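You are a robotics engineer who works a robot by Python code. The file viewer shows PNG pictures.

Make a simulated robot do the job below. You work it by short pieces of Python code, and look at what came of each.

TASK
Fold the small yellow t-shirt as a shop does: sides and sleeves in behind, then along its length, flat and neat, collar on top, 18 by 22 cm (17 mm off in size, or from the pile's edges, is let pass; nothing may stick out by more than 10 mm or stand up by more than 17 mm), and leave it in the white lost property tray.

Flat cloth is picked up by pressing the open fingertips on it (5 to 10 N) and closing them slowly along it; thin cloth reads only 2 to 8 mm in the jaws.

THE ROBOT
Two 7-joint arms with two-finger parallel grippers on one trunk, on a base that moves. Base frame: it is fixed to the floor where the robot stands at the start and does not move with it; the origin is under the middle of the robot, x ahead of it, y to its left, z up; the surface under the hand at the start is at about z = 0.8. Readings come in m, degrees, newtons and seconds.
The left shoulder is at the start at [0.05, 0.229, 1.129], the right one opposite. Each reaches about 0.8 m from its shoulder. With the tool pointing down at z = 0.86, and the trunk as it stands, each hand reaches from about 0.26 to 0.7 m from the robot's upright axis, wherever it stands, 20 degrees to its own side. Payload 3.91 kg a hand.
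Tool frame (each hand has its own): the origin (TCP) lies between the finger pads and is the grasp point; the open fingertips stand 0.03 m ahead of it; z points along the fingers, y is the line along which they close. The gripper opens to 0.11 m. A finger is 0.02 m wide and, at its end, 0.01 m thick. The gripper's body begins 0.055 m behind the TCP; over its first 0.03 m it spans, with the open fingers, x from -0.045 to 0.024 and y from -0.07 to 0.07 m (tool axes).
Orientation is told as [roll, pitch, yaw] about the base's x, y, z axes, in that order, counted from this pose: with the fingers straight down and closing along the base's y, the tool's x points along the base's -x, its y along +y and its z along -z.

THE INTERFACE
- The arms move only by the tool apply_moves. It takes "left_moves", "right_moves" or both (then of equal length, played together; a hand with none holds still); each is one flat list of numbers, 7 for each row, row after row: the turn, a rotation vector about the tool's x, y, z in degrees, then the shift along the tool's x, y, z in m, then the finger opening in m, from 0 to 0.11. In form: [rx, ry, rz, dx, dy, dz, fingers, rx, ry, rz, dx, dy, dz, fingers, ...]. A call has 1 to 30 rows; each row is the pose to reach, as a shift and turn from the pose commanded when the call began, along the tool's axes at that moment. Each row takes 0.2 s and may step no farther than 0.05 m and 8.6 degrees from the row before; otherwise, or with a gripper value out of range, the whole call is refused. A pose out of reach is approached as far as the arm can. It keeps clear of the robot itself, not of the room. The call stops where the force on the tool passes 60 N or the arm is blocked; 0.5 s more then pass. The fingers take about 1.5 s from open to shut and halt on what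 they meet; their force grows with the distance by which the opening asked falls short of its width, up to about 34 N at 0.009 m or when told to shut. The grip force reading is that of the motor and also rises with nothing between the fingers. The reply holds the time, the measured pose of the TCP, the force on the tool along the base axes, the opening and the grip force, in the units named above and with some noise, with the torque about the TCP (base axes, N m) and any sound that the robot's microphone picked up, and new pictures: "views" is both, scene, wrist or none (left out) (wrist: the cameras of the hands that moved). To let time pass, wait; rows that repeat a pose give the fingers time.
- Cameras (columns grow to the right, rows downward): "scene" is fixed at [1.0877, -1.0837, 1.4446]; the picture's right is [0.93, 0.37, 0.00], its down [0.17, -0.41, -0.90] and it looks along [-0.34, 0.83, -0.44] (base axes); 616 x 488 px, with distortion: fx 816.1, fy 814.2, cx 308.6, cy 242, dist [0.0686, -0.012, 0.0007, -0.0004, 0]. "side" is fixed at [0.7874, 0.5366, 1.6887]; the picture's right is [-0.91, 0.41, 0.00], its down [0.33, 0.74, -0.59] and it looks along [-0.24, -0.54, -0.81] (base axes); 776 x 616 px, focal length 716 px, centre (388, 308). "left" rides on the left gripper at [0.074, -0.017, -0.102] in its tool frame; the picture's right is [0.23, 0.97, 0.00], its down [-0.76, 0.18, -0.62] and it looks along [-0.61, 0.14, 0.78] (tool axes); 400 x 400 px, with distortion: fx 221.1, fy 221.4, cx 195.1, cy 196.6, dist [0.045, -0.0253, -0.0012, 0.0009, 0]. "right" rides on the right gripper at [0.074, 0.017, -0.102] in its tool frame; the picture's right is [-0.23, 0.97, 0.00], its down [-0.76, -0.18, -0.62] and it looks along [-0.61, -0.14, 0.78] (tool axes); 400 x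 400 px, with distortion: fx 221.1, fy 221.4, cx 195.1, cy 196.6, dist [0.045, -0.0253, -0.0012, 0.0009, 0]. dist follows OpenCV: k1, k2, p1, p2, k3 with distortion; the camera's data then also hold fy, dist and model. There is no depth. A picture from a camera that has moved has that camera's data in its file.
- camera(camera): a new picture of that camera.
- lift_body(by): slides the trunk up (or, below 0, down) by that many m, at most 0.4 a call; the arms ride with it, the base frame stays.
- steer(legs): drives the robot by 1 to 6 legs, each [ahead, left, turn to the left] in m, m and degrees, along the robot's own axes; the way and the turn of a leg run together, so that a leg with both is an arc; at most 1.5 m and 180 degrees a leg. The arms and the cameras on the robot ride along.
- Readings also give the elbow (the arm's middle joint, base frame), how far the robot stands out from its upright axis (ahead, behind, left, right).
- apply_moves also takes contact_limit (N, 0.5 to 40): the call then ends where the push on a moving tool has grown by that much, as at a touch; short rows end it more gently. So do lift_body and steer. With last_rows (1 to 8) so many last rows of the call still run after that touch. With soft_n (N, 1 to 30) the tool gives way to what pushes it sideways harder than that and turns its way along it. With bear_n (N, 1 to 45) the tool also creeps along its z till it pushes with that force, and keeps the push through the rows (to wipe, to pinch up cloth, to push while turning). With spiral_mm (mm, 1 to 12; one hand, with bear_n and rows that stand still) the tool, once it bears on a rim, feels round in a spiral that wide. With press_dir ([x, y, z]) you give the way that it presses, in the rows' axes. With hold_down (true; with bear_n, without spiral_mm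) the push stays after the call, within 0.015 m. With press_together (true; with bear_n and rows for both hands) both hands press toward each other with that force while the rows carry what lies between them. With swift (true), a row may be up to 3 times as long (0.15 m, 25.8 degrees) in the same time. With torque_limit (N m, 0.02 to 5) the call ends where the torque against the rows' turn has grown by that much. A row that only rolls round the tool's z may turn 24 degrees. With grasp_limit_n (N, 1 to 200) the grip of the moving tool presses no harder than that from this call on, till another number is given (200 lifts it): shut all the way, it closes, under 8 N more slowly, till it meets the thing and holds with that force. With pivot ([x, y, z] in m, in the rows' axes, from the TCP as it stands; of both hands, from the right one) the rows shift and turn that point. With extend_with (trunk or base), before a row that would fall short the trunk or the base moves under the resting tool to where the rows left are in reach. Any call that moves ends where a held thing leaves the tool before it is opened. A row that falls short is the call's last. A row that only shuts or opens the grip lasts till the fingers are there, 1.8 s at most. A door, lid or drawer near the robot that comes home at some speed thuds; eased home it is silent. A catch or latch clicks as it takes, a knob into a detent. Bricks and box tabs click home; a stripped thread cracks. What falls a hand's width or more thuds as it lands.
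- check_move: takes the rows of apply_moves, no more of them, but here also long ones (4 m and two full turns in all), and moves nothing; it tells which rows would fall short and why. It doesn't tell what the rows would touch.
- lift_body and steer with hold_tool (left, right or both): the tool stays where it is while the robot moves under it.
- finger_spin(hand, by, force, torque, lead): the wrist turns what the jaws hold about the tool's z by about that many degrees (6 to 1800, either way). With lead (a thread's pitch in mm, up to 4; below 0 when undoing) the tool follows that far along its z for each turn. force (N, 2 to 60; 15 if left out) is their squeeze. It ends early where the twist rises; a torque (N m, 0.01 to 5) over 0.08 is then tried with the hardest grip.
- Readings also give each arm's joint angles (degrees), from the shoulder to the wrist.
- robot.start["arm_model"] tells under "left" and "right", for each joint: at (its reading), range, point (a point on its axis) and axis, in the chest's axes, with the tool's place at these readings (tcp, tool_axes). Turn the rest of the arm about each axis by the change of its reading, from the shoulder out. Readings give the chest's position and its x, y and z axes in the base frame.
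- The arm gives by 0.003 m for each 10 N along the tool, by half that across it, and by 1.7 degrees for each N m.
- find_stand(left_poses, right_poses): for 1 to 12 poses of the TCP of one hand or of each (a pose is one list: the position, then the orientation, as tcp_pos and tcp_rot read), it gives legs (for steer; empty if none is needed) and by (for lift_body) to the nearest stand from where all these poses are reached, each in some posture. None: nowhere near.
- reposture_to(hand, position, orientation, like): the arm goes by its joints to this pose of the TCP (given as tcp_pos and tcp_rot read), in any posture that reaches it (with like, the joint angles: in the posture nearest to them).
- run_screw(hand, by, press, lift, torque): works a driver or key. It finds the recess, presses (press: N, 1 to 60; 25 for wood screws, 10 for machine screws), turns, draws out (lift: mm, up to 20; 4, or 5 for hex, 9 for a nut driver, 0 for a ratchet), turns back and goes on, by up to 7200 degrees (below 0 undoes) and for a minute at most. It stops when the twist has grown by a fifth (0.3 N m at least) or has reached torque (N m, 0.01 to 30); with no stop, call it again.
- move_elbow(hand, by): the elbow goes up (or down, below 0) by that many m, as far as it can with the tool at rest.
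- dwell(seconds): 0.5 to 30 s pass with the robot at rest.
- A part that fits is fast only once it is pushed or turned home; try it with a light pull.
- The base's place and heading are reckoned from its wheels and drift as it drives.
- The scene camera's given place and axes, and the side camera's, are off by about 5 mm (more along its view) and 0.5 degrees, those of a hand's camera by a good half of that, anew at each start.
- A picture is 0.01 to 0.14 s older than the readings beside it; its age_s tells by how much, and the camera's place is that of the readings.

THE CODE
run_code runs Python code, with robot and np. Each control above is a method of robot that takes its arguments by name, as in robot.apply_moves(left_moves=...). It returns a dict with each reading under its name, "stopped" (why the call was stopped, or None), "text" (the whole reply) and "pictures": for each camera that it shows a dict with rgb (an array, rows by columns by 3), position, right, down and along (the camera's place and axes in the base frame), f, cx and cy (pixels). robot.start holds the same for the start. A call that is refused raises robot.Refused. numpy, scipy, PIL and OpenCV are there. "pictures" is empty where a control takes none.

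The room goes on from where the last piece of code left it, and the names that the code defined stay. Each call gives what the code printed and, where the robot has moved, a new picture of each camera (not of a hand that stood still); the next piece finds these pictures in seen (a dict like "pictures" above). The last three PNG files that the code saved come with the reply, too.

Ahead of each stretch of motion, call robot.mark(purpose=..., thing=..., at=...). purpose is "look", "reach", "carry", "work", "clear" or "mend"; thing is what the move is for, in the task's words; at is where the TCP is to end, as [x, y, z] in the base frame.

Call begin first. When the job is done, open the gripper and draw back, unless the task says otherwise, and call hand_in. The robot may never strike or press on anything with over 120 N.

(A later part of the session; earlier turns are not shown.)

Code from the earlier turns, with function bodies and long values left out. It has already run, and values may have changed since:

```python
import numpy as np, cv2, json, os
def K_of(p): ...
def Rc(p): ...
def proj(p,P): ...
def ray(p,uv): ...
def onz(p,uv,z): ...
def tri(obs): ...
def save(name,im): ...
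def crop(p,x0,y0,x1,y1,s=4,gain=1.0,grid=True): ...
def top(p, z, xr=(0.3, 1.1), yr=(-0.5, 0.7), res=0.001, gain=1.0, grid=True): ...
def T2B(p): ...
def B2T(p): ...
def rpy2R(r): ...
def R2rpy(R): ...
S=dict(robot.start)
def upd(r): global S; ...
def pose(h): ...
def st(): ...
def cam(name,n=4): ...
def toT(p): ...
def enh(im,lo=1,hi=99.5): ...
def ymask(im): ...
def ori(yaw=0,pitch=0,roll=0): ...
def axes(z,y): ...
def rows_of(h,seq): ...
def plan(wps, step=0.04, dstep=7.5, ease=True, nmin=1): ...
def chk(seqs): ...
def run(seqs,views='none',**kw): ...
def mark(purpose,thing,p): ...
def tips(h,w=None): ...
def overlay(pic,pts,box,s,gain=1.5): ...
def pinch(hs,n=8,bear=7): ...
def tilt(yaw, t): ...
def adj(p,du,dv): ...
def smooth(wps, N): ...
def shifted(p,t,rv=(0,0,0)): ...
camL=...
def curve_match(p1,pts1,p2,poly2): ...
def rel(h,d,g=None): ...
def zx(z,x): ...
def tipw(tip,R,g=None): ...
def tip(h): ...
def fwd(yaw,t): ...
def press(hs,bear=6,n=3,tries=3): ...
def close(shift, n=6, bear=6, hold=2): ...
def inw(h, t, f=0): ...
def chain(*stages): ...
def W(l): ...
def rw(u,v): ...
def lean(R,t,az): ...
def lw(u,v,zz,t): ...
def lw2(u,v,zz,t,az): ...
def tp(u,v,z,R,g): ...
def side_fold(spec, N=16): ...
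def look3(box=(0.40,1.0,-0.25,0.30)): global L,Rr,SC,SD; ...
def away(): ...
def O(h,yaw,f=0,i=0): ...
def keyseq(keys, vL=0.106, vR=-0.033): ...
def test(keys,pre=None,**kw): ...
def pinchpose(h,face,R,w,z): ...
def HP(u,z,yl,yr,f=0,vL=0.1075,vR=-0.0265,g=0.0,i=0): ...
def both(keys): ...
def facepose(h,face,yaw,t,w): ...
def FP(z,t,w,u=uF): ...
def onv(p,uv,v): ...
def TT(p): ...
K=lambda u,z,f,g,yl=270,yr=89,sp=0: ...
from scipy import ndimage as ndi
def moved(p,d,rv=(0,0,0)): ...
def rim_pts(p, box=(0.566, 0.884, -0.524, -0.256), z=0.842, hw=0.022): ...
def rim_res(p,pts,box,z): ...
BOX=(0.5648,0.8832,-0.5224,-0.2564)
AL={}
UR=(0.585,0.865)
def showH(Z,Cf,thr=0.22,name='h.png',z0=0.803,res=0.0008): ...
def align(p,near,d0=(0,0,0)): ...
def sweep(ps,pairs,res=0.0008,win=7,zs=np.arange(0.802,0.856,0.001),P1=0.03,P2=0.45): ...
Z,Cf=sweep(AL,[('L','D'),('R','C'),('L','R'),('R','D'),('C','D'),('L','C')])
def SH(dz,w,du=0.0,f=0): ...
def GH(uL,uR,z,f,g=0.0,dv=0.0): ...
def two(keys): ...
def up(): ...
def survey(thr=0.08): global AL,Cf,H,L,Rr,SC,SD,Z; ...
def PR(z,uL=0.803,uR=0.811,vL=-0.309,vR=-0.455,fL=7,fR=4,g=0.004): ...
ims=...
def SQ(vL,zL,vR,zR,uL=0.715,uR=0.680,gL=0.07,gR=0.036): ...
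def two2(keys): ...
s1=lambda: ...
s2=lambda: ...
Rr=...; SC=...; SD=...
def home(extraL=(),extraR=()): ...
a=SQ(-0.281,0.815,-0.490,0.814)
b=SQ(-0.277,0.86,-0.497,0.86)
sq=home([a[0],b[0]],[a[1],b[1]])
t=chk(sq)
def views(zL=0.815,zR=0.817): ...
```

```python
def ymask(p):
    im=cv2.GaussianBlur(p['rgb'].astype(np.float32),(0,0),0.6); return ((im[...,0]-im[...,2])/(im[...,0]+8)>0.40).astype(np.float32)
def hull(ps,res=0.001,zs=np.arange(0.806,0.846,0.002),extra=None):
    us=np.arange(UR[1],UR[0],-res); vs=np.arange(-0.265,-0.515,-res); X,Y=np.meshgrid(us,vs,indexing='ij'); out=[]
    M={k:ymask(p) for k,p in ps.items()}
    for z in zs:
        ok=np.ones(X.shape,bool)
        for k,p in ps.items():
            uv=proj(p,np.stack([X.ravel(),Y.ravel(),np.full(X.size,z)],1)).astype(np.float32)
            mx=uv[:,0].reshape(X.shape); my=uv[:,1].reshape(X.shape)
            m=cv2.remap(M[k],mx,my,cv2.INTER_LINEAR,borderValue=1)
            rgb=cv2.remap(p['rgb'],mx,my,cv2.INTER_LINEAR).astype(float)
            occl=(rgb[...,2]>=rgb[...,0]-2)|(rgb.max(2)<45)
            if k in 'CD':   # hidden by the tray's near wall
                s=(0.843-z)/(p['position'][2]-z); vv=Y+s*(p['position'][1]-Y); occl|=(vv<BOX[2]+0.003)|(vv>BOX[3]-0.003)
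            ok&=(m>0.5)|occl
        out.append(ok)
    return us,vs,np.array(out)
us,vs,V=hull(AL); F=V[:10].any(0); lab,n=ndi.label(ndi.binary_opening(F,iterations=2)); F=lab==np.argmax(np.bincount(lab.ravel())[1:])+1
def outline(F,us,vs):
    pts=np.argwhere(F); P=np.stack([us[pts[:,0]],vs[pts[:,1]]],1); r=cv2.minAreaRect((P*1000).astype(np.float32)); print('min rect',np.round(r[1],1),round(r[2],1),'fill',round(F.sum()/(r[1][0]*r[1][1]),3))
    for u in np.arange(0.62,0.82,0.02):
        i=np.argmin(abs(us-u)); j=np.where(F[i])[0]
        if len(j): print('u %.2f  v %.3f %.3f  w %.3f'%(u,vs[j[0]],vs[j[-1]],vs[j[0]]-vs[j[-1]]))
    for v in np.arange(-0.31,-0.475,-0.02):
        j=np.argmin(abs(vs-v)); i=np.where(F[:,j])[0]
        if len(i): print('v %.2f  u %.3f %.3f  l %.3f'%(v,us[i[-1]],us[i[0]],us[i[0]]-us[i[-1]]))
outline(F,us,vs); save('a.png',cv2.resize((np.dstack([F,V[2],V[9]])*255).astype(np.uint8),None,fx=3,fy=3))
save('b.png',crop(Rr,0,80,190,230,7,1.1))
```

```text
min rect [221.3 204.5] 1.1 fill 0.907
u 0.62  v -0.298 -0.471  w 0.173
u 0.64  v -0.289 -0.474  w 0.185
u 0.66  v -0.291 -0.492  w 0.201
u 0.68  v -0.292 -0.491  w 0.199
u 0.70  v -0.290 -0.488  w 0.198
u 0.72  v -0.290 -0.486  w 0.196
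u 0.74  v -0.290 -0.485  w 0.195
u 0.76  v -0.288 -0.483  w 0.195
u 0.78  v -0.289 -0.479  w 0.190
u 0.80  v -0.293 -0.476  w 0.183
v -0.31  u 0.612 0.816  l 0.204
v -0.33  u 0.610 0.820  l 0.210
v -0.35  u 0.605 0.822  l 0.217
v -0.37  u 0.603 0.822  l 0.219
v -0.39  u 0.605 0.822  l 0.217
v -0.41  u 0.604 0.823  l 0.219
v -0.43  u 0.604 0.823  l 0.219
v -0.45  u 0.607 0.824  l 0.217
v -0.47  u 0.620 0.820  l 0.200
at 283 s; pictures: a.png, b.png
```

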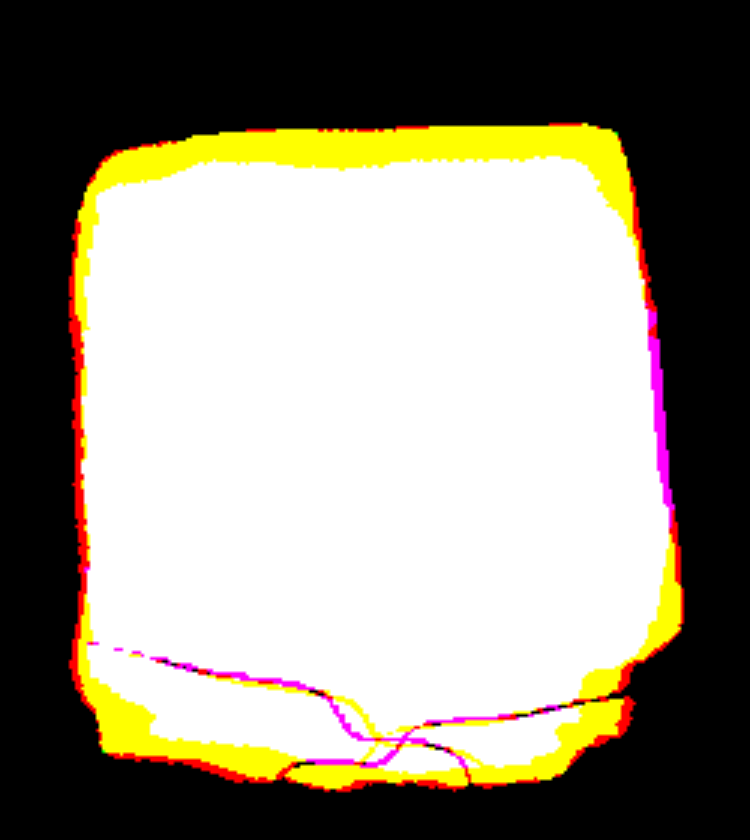

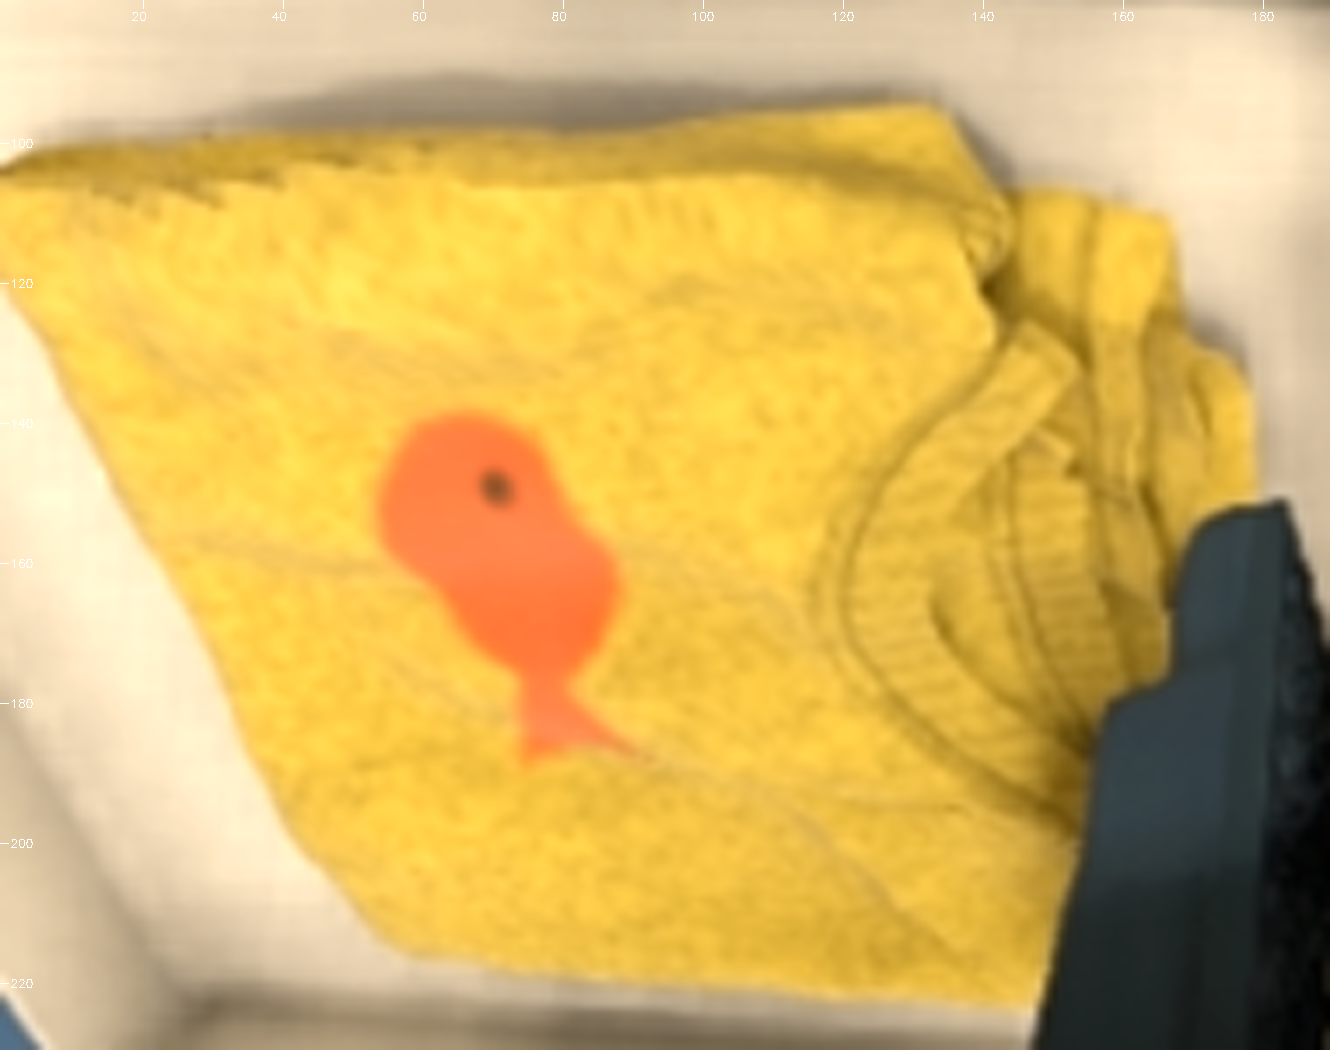

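```python
def TK(vL,zL,vR,zR,i=0,uL=0.716,uR=0.688,gL=0.108,gR=0.046):
    return tp(uL,vL-0.0035,zL+0.0065,O('left',270),gL),tp(uR,vR,zR,O('right',90,0,i),gR)
def two3(keys):
    w=[TK(*k) for k in keys]; return {'left':[a for a,b in w],'right':[b for a,b in w]}
s1=lambda: smooth(two3([(-0.280,0.90,-0.50,0.90,0,0.69,0.665,0.08,0.04),(-0.2745,0.852,-0.506,0.85),(-0.2745,0.809,-0.506,0.8085)]),14)
s2=lambda: smooth(two3([(-0.281,0.808,-0.496,0.809,7),(-0.287,0.808,-0.484,0.815,15),(-0.291,0.808,-0.471,0.8185,22)]),10)
sq=chain(s1,s2); t=chk(sq); print(t[:500])
if 'every row' in t:
    mark('reach','sides of the folded yellow t-shirt',TK(-0.2745,0.809,-0.506,0.8085)[1][0])
    run(s1()); print(B2T(S['left_force']).round(1),B2T(S['right_force']).round(1))
    mark('work','right shoulder edge of the folded yellow t-shirt, tuck it in',sq['right'][-1][0])
    run(s2()); st()
    SC=cam('scene',8); L=camL(6); Rr=cam('right',6); SD=cam('side',6)
    save('a.png',np.vstack([np.array(crop(SC,230,290,450,415,5,1.1))[:620,:1100],np.array(crop(SD,85,210,305,385,5,1.3))[:870,:1100]]))
    save('b.png',np.hstack([np.array(crop(L,0,80,400,240,2,1.1)),np.array(crop(Rr,0,80,400,240,2,1.2))]))
```

```text
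every row is in reach
[ 0.3 -0.6  0.2] [-0.7  0.4  0. ]
t 288.4 stopped None
left T [ 0.7158 -0.2939  0.8439] rpy [ -0.1   0.2 -89.9] w 0.1072 gf 0.1 F [-0.1 -0.2  0.1] q [76.2, 12.8, -84.5, 63.1, -103.0, 86.3, 140.8] el [ 0.51 -0.08  1.06]
right T [ 0.6872 -0.4827  0.8459] rpy [  0.1 -22.   89.8] w 0.046 gf 0.0 F [-0.5  0.1 -0.1] q [87.0, 34.7, -105.3, 80.3, 108.6, -58.1, -52.3] el [ 0.47 -0.74  1.11]
chest [ 0.161 -0.35   1.13 ] [0.2405, -0.3012, 13.2]
at 288 s; pictures: scene, right, left, side, a.png, b.png
```

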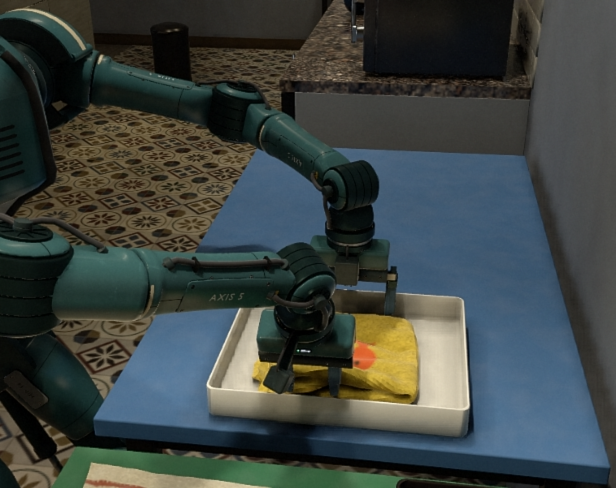

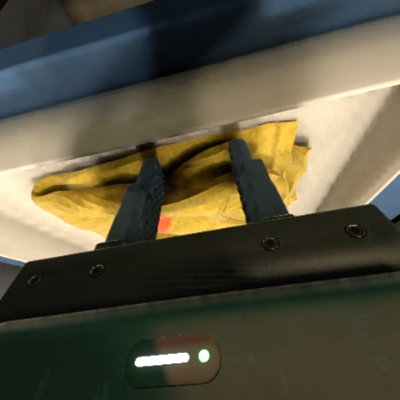

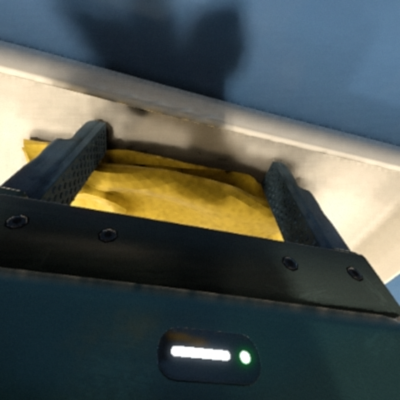

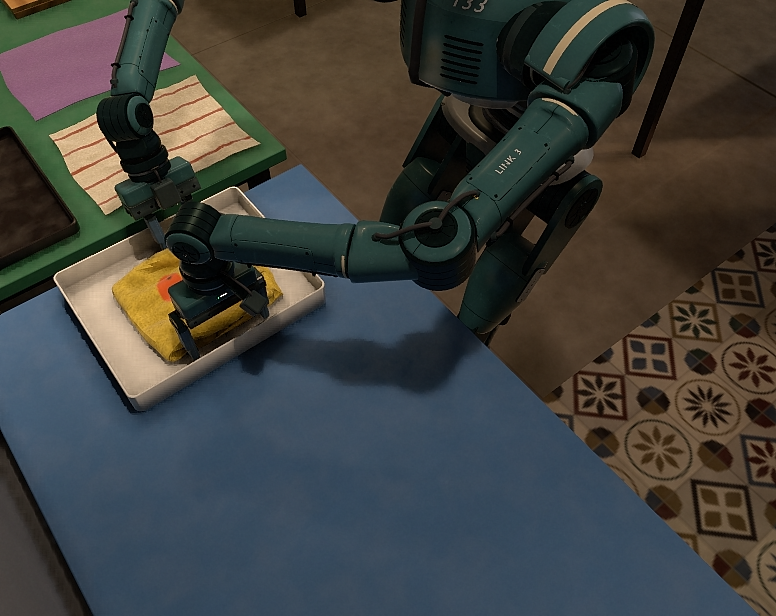

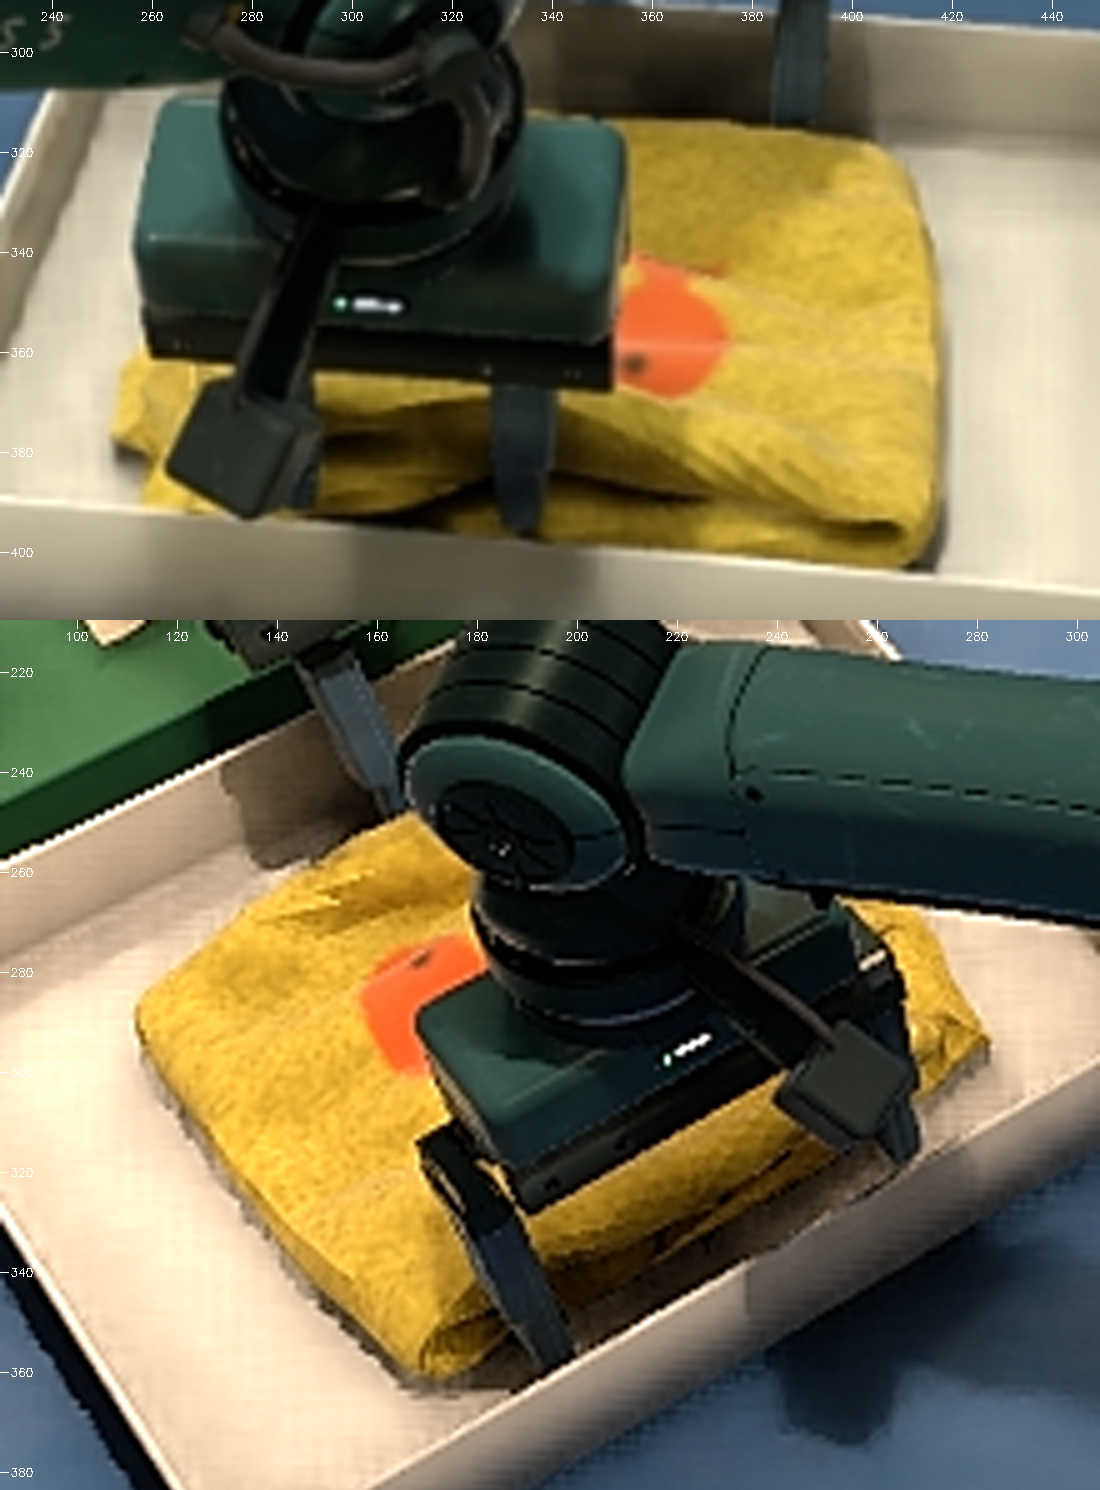

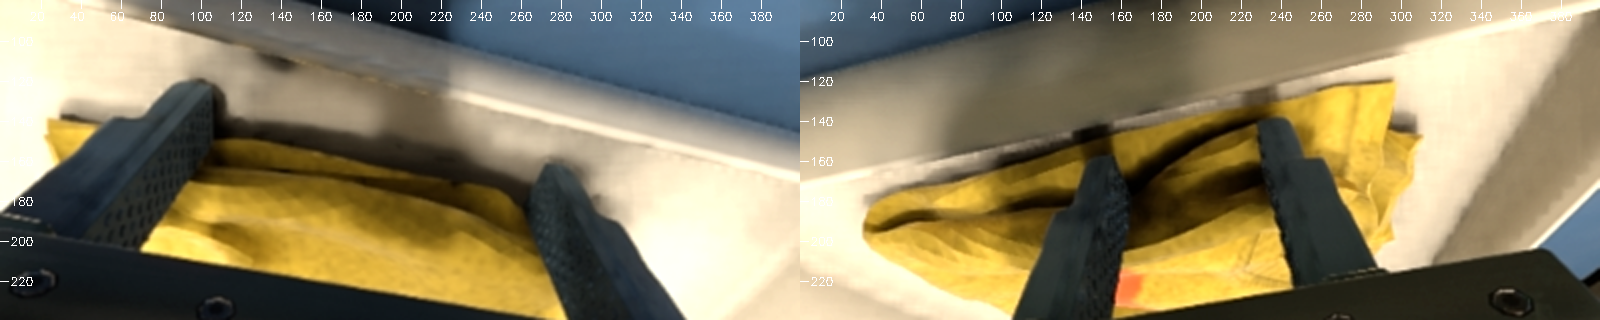

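```python
sq=smooth({'right':[TK(0,0,-0.482,0.824,20)[1],TK(0,0,-0.490,0.845,14)[1],TK(0,0,-0.478,0.872,5,uR=0.698,gR=0.056)[1],TK(0,0,-0.464,0.872,0,uR=0.703,gR=0.06)[1]]},11)
t=chk(sq); print(t[:400])
if 'every row' in t:
    mark('reach','right edge of the folded yellow t-shirt',sq['right'][-1][0])
    run(sq); st()
    SC=cam('scene',8); Rr=cam('right',8); SD=cam('side',6)
    save('a.png',np.vstack([np.array(crop(SC,230,290,450,415,5,1.1))[:620,:1100],np.array(crop(SD,85,210,305,385,5,1.3))[:870,:1100]]))
    save('b.png',crop(Rr,20,70,340,240,4,1.15)); save('c.png',top(Rr,0.82,(0.585,0.85),(-0.53,-0.37),0.0003,1.1))
```

```text
every row is in reach
t 291.0 stopped None
left T [ 0.7158 -0.294   0.8439] rpy [ -0.1   0.1 -89.9] w 0.1072 gf 0.0 F [-0.  -0.1  0.2] q [76.3, 12.9, -84.4, 63.1, -103.0, 86.4, 140.8] el [ 0.51 -0.08  1.06]
right T [ 0.702  -0.4643  0.9012] rpy [-0.   0.1 89.8] w 0.0581 gf 0.0 F [-0.9  0.2  0.1] q [98.4, 20.6, -111.2, 74.8, 102.7, -74.9, -39.4] el [ 0.5  -0.68  1.17]
chest [ 0.161 -0.35   1.129] [0.2405, -0.3013, 13.2]
at 291 s; pictures: scene, right, side, a.png, b.png, c.png
```

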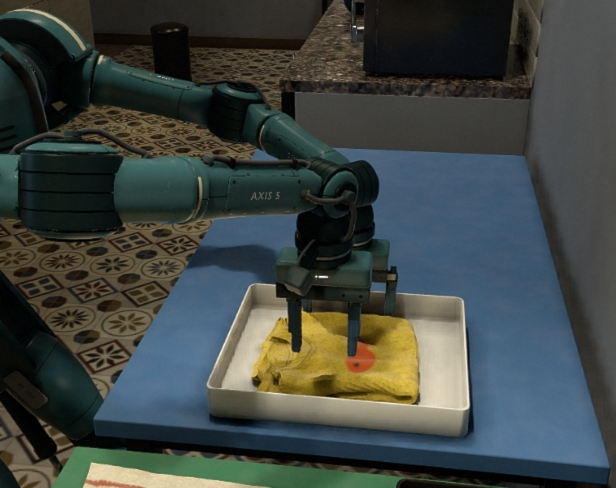

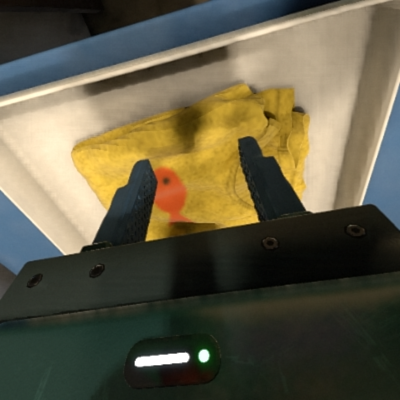

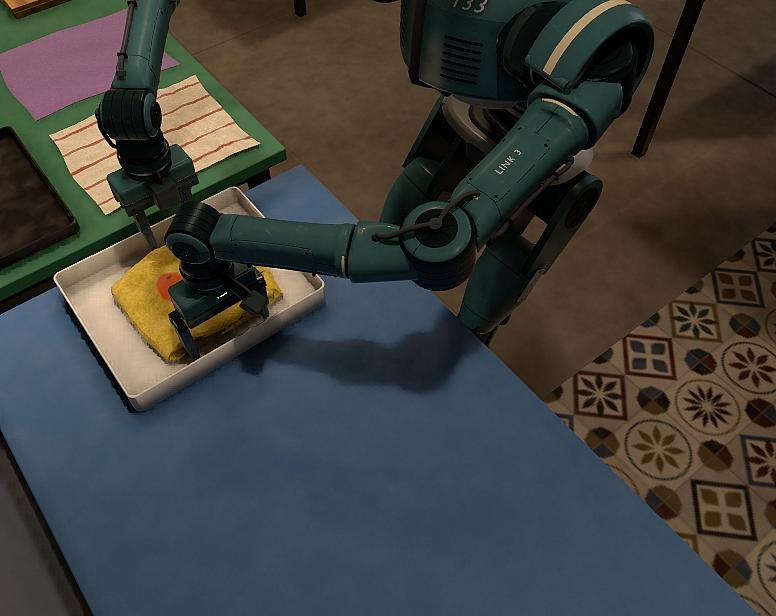

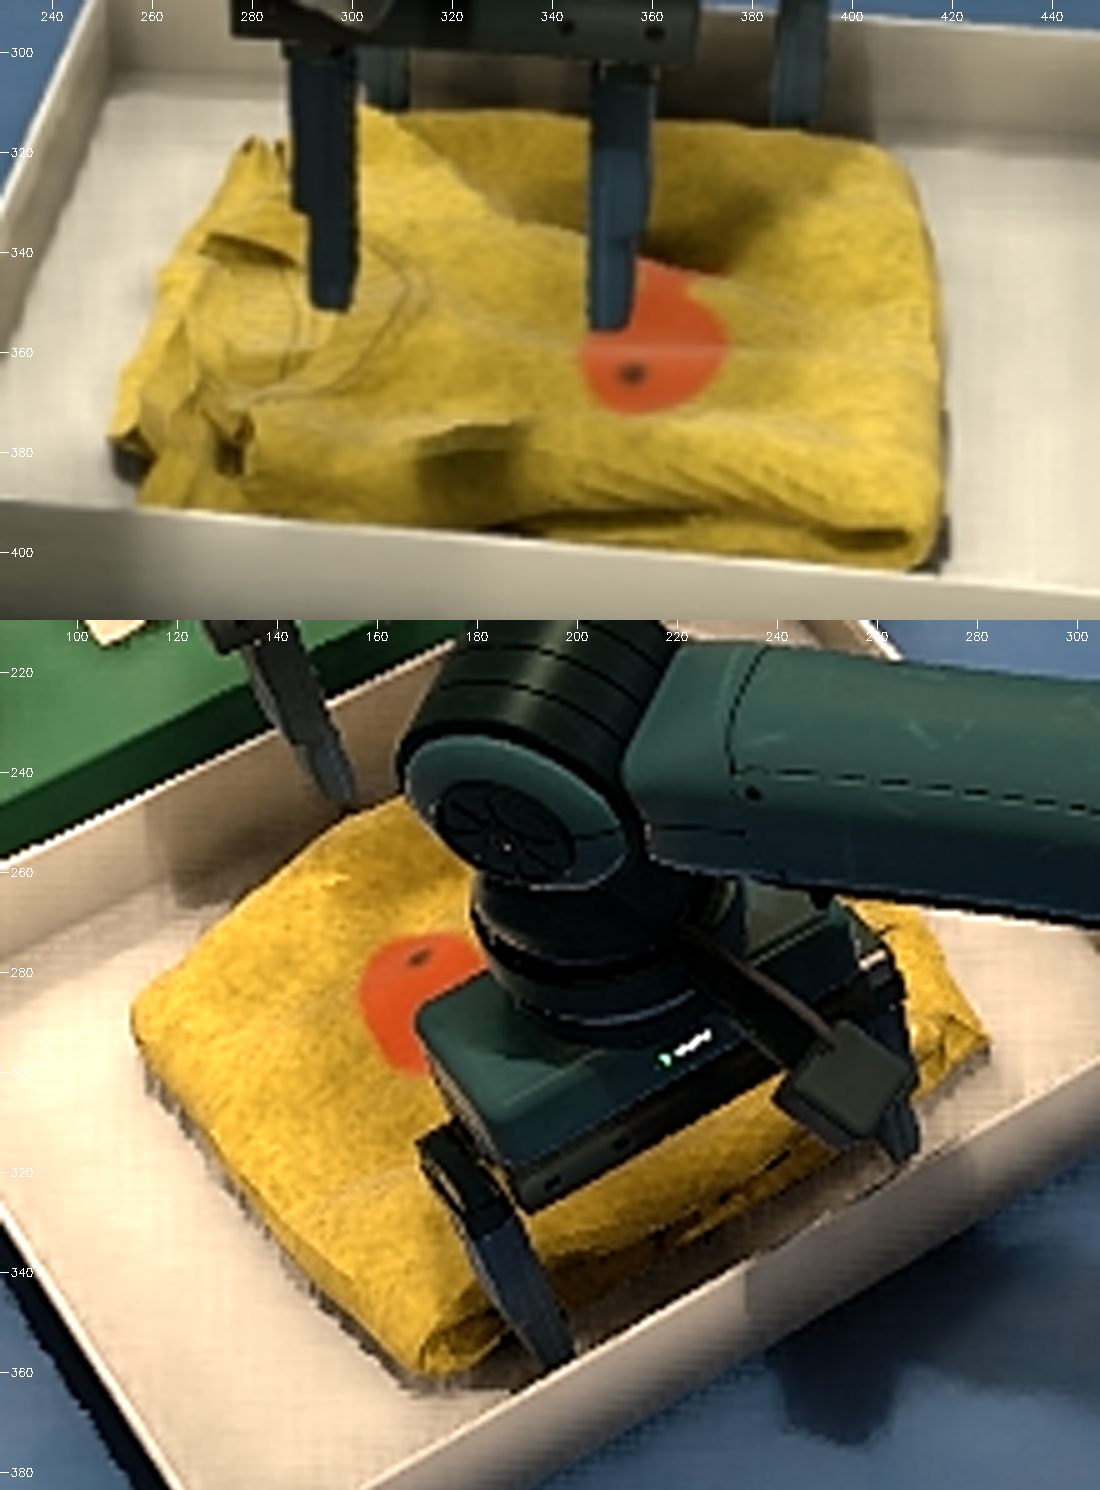

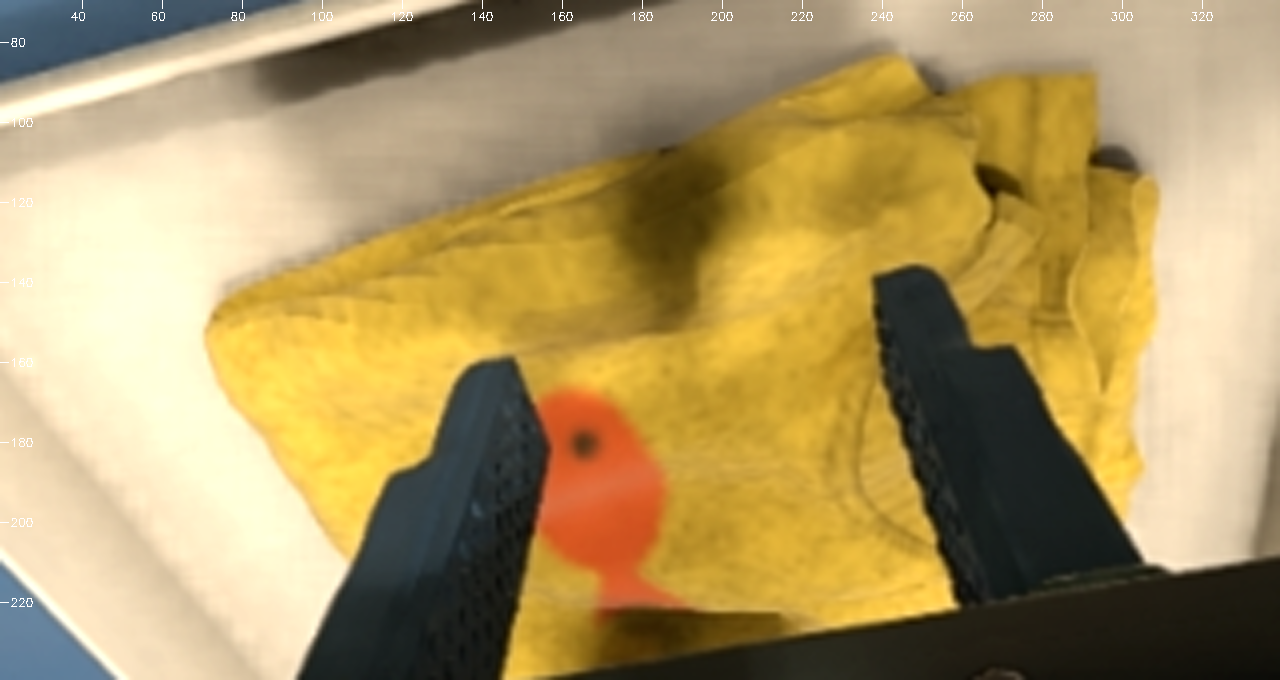

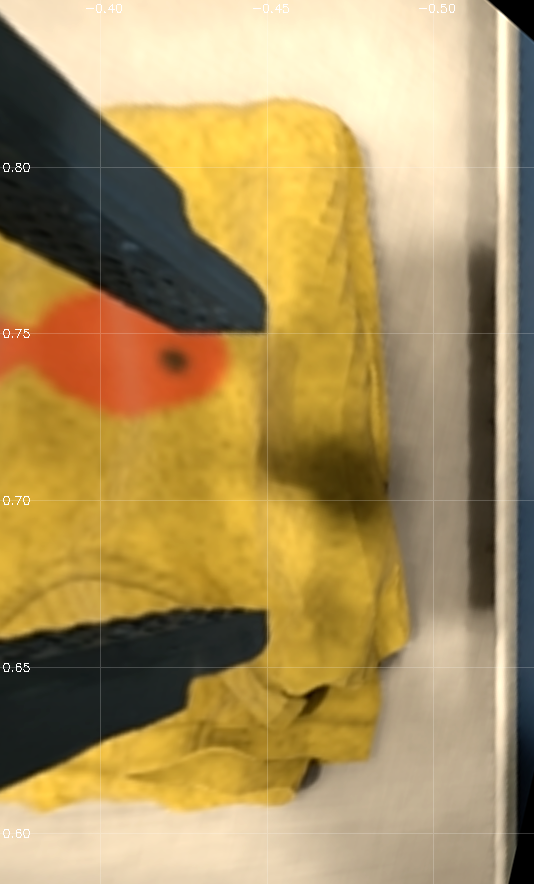

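```python
print(st())
```

```text
t 291.0 stopped None
left T [ 0.7158 -0.294   0.8439] rpy [ -0.1   0.1 -89.9] w 0.1072 gf 0.0 F [-0.  -0.1  0.2] q [76.3, 12.9, -84.4, 63.1, -103.0, 86.4, 140.8] el [ 0.51 -0.08  1.06]
right T [ 0.702  -0.4643  0.9012] rpy [-0.   0.1 89.8] w 0.0581 gf 0.0 F [-0.9  0.2  0.1] q [98.4, 20.6, -111.2, 74.8, 102.7, -74.9, -39.4] el [ 0.5  -0.68  1.17]
chest [ 0.161 -0.35   1.129] [0.2405, -0.3013, 13.2]
None
at 291 s; pictures: none, as the robot has not moved
```

```python
Rr=cam('right',10); L=camL(10); SC=cam('scene',10); SD=cam('side',10)
save('a.png',np.vstack([np.array(crop(SC,230,290,450,415,5,1.1))[:620,:1100],np.array(crop(SD,85,210,305,385,5,1.3))[:870,:1100]]))
save('b.png',np.hstack([cv2.resize(L['rgb'],None,fx=2,fy=2,interpolation=cv2.INTER_CUBIC),cv2.resize(Rr['rgb'],None,fx=2,fy=2,interpolation=cv2.INTER_CUBIC)]))
ims=[np.array(top(p,z,(0.585,0.85),(-0.525,-0.265),0.0004,g))[:660,:640] for p,g,z in ((L,1.0,0.815),(Rr,1.1,0.817))]
save('c.png',np.hstack(ims))
```

```text
at 291 s; pictures: a.png, b.png, c.png
```

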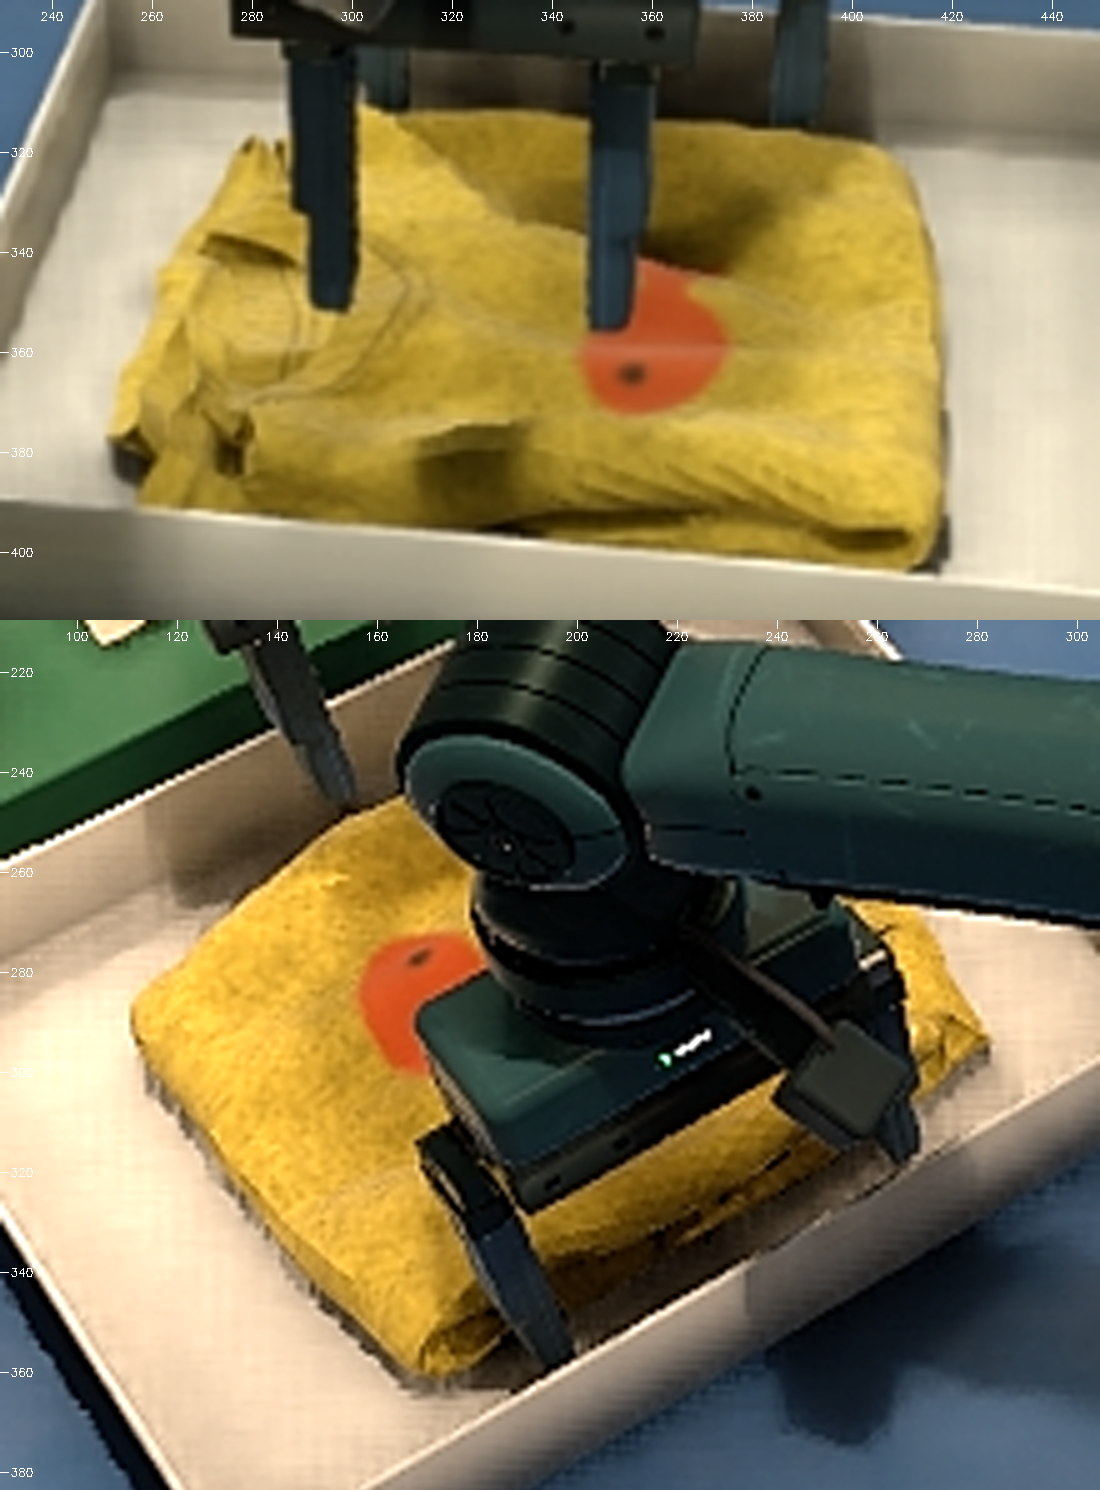

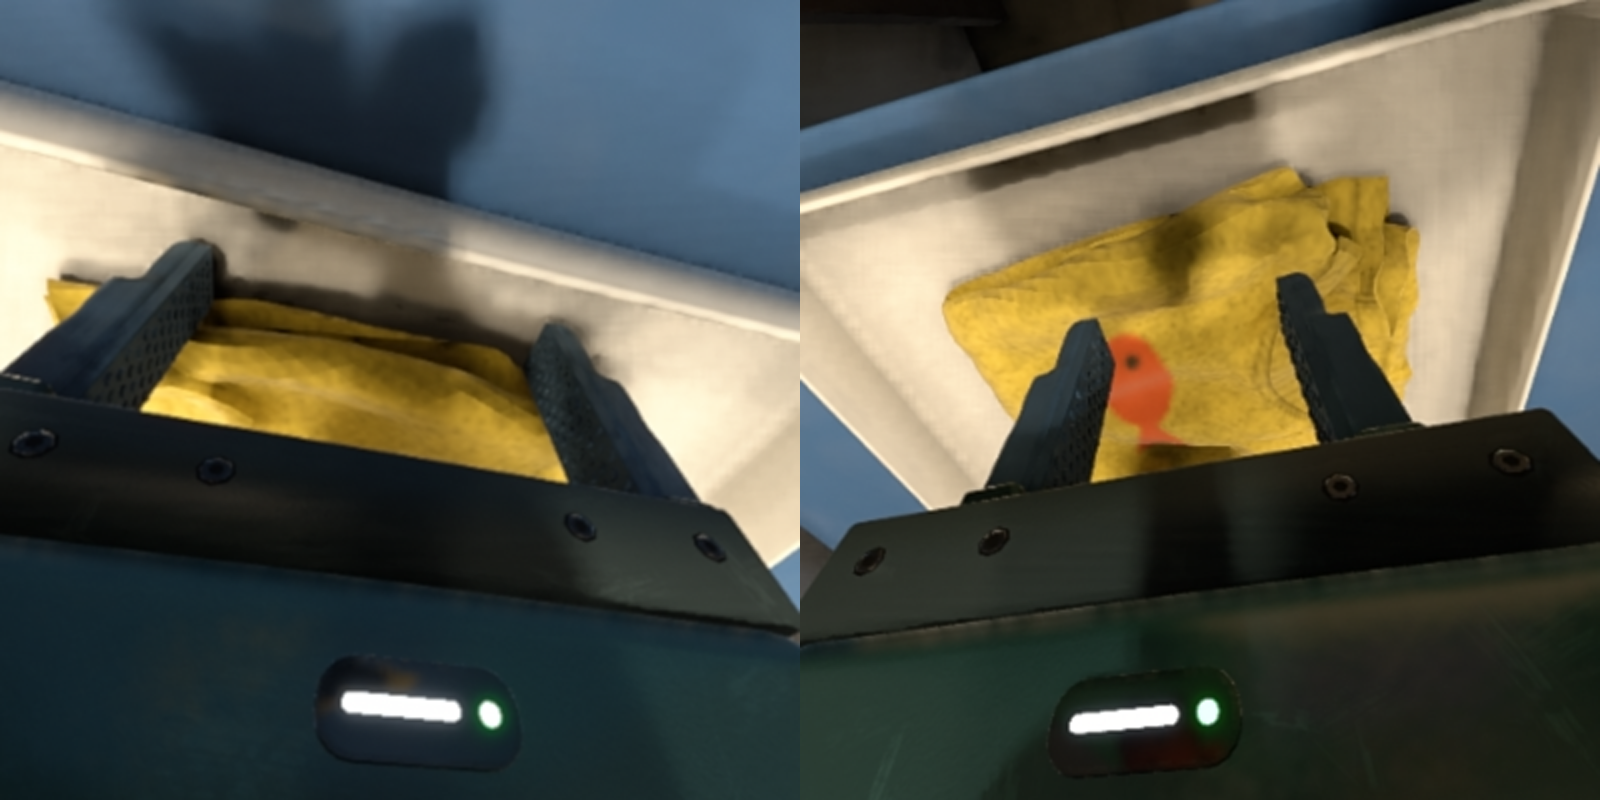

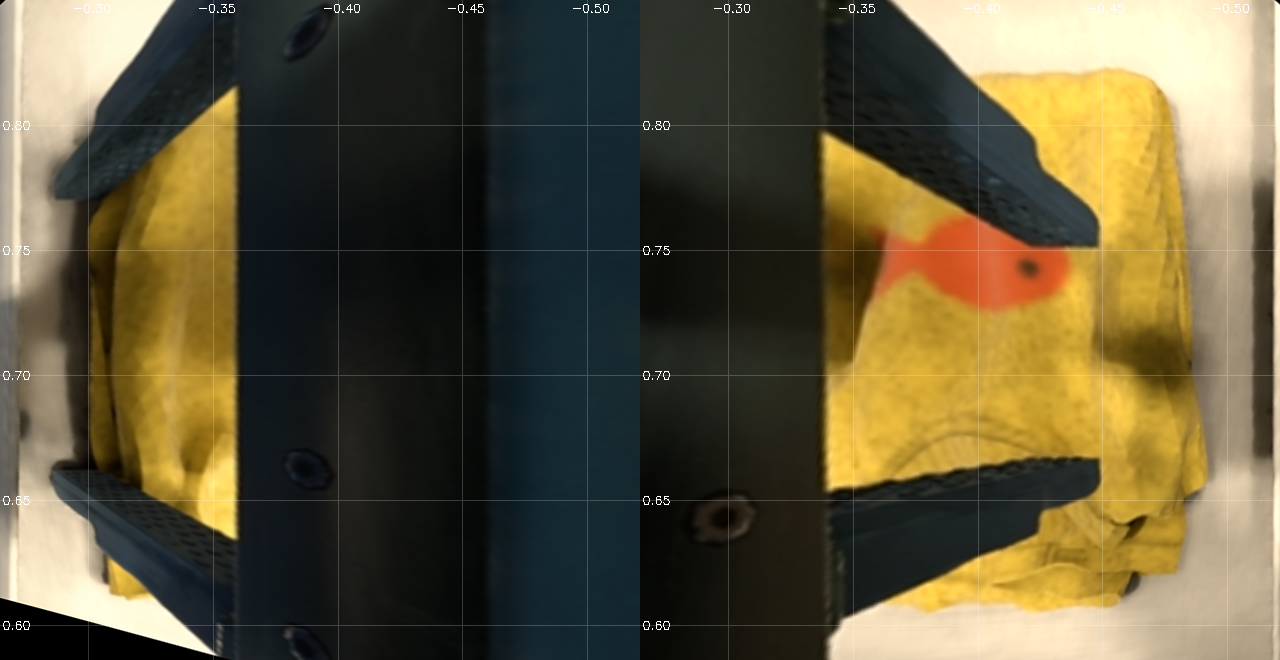

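```python
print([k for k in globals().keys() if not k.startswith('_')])
us,vs,V=hull(AL); F=V[:10].any(0)
n,lab,stt,_=cv2.connectedComponentsWithStats(F.astype(np.uint8)); F=lab==(1+np.argmax(stt[1:,4]))
outline(F,us,vs)
H=showH(Z,Cf,0.08)
ims=[np.array(top(AL[k],z,(0.585,0.85),(-0.515,-0.265),0.0004,g))[:660,:620] for k,g,z in (('L',1.0,0.815),('R',1.1,0.817))]
save('b.png',np.hstack(ims))
save('a.png',np.vstack([np.array(crop(AL['C'],230,290,450,415,5,1.1))[:620,:1100],np.array(crop(AL['D'],85,210,305,385,5,1.3))[:870,:1100]]))
```

```text
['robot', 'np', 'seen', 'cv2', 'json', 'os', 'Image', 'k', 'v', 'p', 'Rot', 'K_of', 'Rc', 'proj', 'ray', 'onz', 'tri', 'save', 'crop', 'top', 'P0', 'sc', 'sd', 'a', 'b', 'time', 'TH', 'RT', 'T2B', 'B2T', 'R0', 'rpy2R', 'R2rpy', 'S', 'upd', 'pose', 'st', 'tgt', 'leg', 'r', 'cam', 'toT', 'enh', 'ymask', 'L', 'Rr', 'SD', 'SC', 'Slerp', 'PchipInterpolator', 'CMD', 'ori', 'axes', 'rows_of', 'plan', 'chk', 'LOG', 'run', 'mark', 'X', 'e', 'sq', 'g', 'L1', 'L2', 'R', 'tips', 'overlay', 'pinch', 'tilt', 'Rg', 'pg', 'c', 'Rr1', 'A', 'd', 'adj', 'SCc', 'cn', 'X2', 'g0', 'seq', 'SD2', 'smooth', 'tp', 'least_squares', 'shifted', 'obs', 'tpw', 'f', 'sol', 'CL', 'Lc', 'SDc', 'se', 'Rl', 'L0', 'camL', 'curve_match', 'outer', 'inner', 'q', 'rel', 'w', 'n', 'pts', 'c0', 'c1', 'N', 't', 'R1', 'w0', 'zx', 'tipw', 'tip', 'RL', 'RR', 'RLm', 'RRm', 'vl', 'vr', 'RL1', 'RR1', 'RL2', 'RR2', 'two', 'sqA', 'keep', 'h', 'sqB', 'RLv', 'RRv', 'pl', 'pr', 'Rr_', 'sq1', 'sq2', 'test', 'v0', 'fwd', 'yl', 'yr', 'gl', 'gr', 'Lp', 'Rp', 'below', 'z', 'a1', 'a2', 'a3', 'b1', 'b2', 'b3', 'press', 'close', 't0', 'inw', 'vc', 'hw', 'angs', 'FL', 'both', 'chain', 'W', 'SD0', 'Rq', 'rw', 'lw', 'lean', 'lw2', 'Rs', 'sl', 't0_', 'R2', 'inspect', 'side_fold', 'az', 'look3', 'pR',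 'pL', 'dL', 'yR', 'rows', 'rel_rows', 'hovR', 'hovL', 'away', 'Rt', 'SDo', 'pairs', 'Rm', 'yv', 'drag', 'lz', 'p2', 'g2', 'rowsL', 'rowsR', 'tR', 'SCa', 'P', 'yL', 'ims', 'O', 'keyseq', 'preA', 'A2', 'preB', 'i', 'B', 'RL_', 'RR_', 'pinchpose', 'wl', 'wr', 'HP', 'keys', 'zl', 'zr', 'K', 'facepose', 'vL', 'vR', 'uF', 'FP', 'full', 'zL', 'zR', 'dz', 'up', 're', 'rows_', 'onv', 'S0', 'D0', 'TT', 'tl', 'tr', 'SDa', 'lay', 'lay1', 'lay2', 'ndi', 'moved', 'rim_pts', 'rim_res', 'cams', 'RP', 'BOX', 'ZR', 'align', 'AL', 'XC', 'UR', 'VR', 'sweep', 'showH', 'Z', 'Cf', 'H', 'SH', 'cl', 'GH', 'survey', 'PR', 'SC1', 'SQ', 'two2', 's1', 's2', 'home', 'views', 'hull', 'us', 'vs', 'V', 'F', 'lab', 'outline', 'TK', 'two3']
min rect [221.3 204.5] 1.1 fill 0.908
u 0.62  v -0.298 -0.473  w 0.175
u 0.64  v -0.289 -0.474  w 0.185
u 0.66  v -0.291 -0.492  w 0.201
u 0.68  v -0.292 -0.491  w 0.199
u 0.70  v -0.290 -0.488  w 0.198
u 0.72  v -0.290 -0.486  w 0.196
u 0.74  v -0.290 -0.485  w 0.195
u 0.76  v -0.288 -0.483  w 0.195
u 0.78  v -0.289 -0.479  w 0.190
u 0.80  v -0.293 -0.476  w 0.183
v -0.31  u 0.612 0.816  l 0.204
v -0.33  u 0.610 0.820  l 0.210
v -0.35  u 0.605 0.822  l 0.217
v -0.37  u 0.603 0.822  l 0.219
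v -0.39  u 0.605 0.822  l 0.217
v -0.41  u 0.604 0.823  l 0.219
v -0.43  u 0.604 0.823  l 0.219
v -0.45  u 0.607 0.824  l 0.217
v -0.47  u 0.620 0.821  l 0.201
at 291 s; pictures: h.png, b.png, a.png
```

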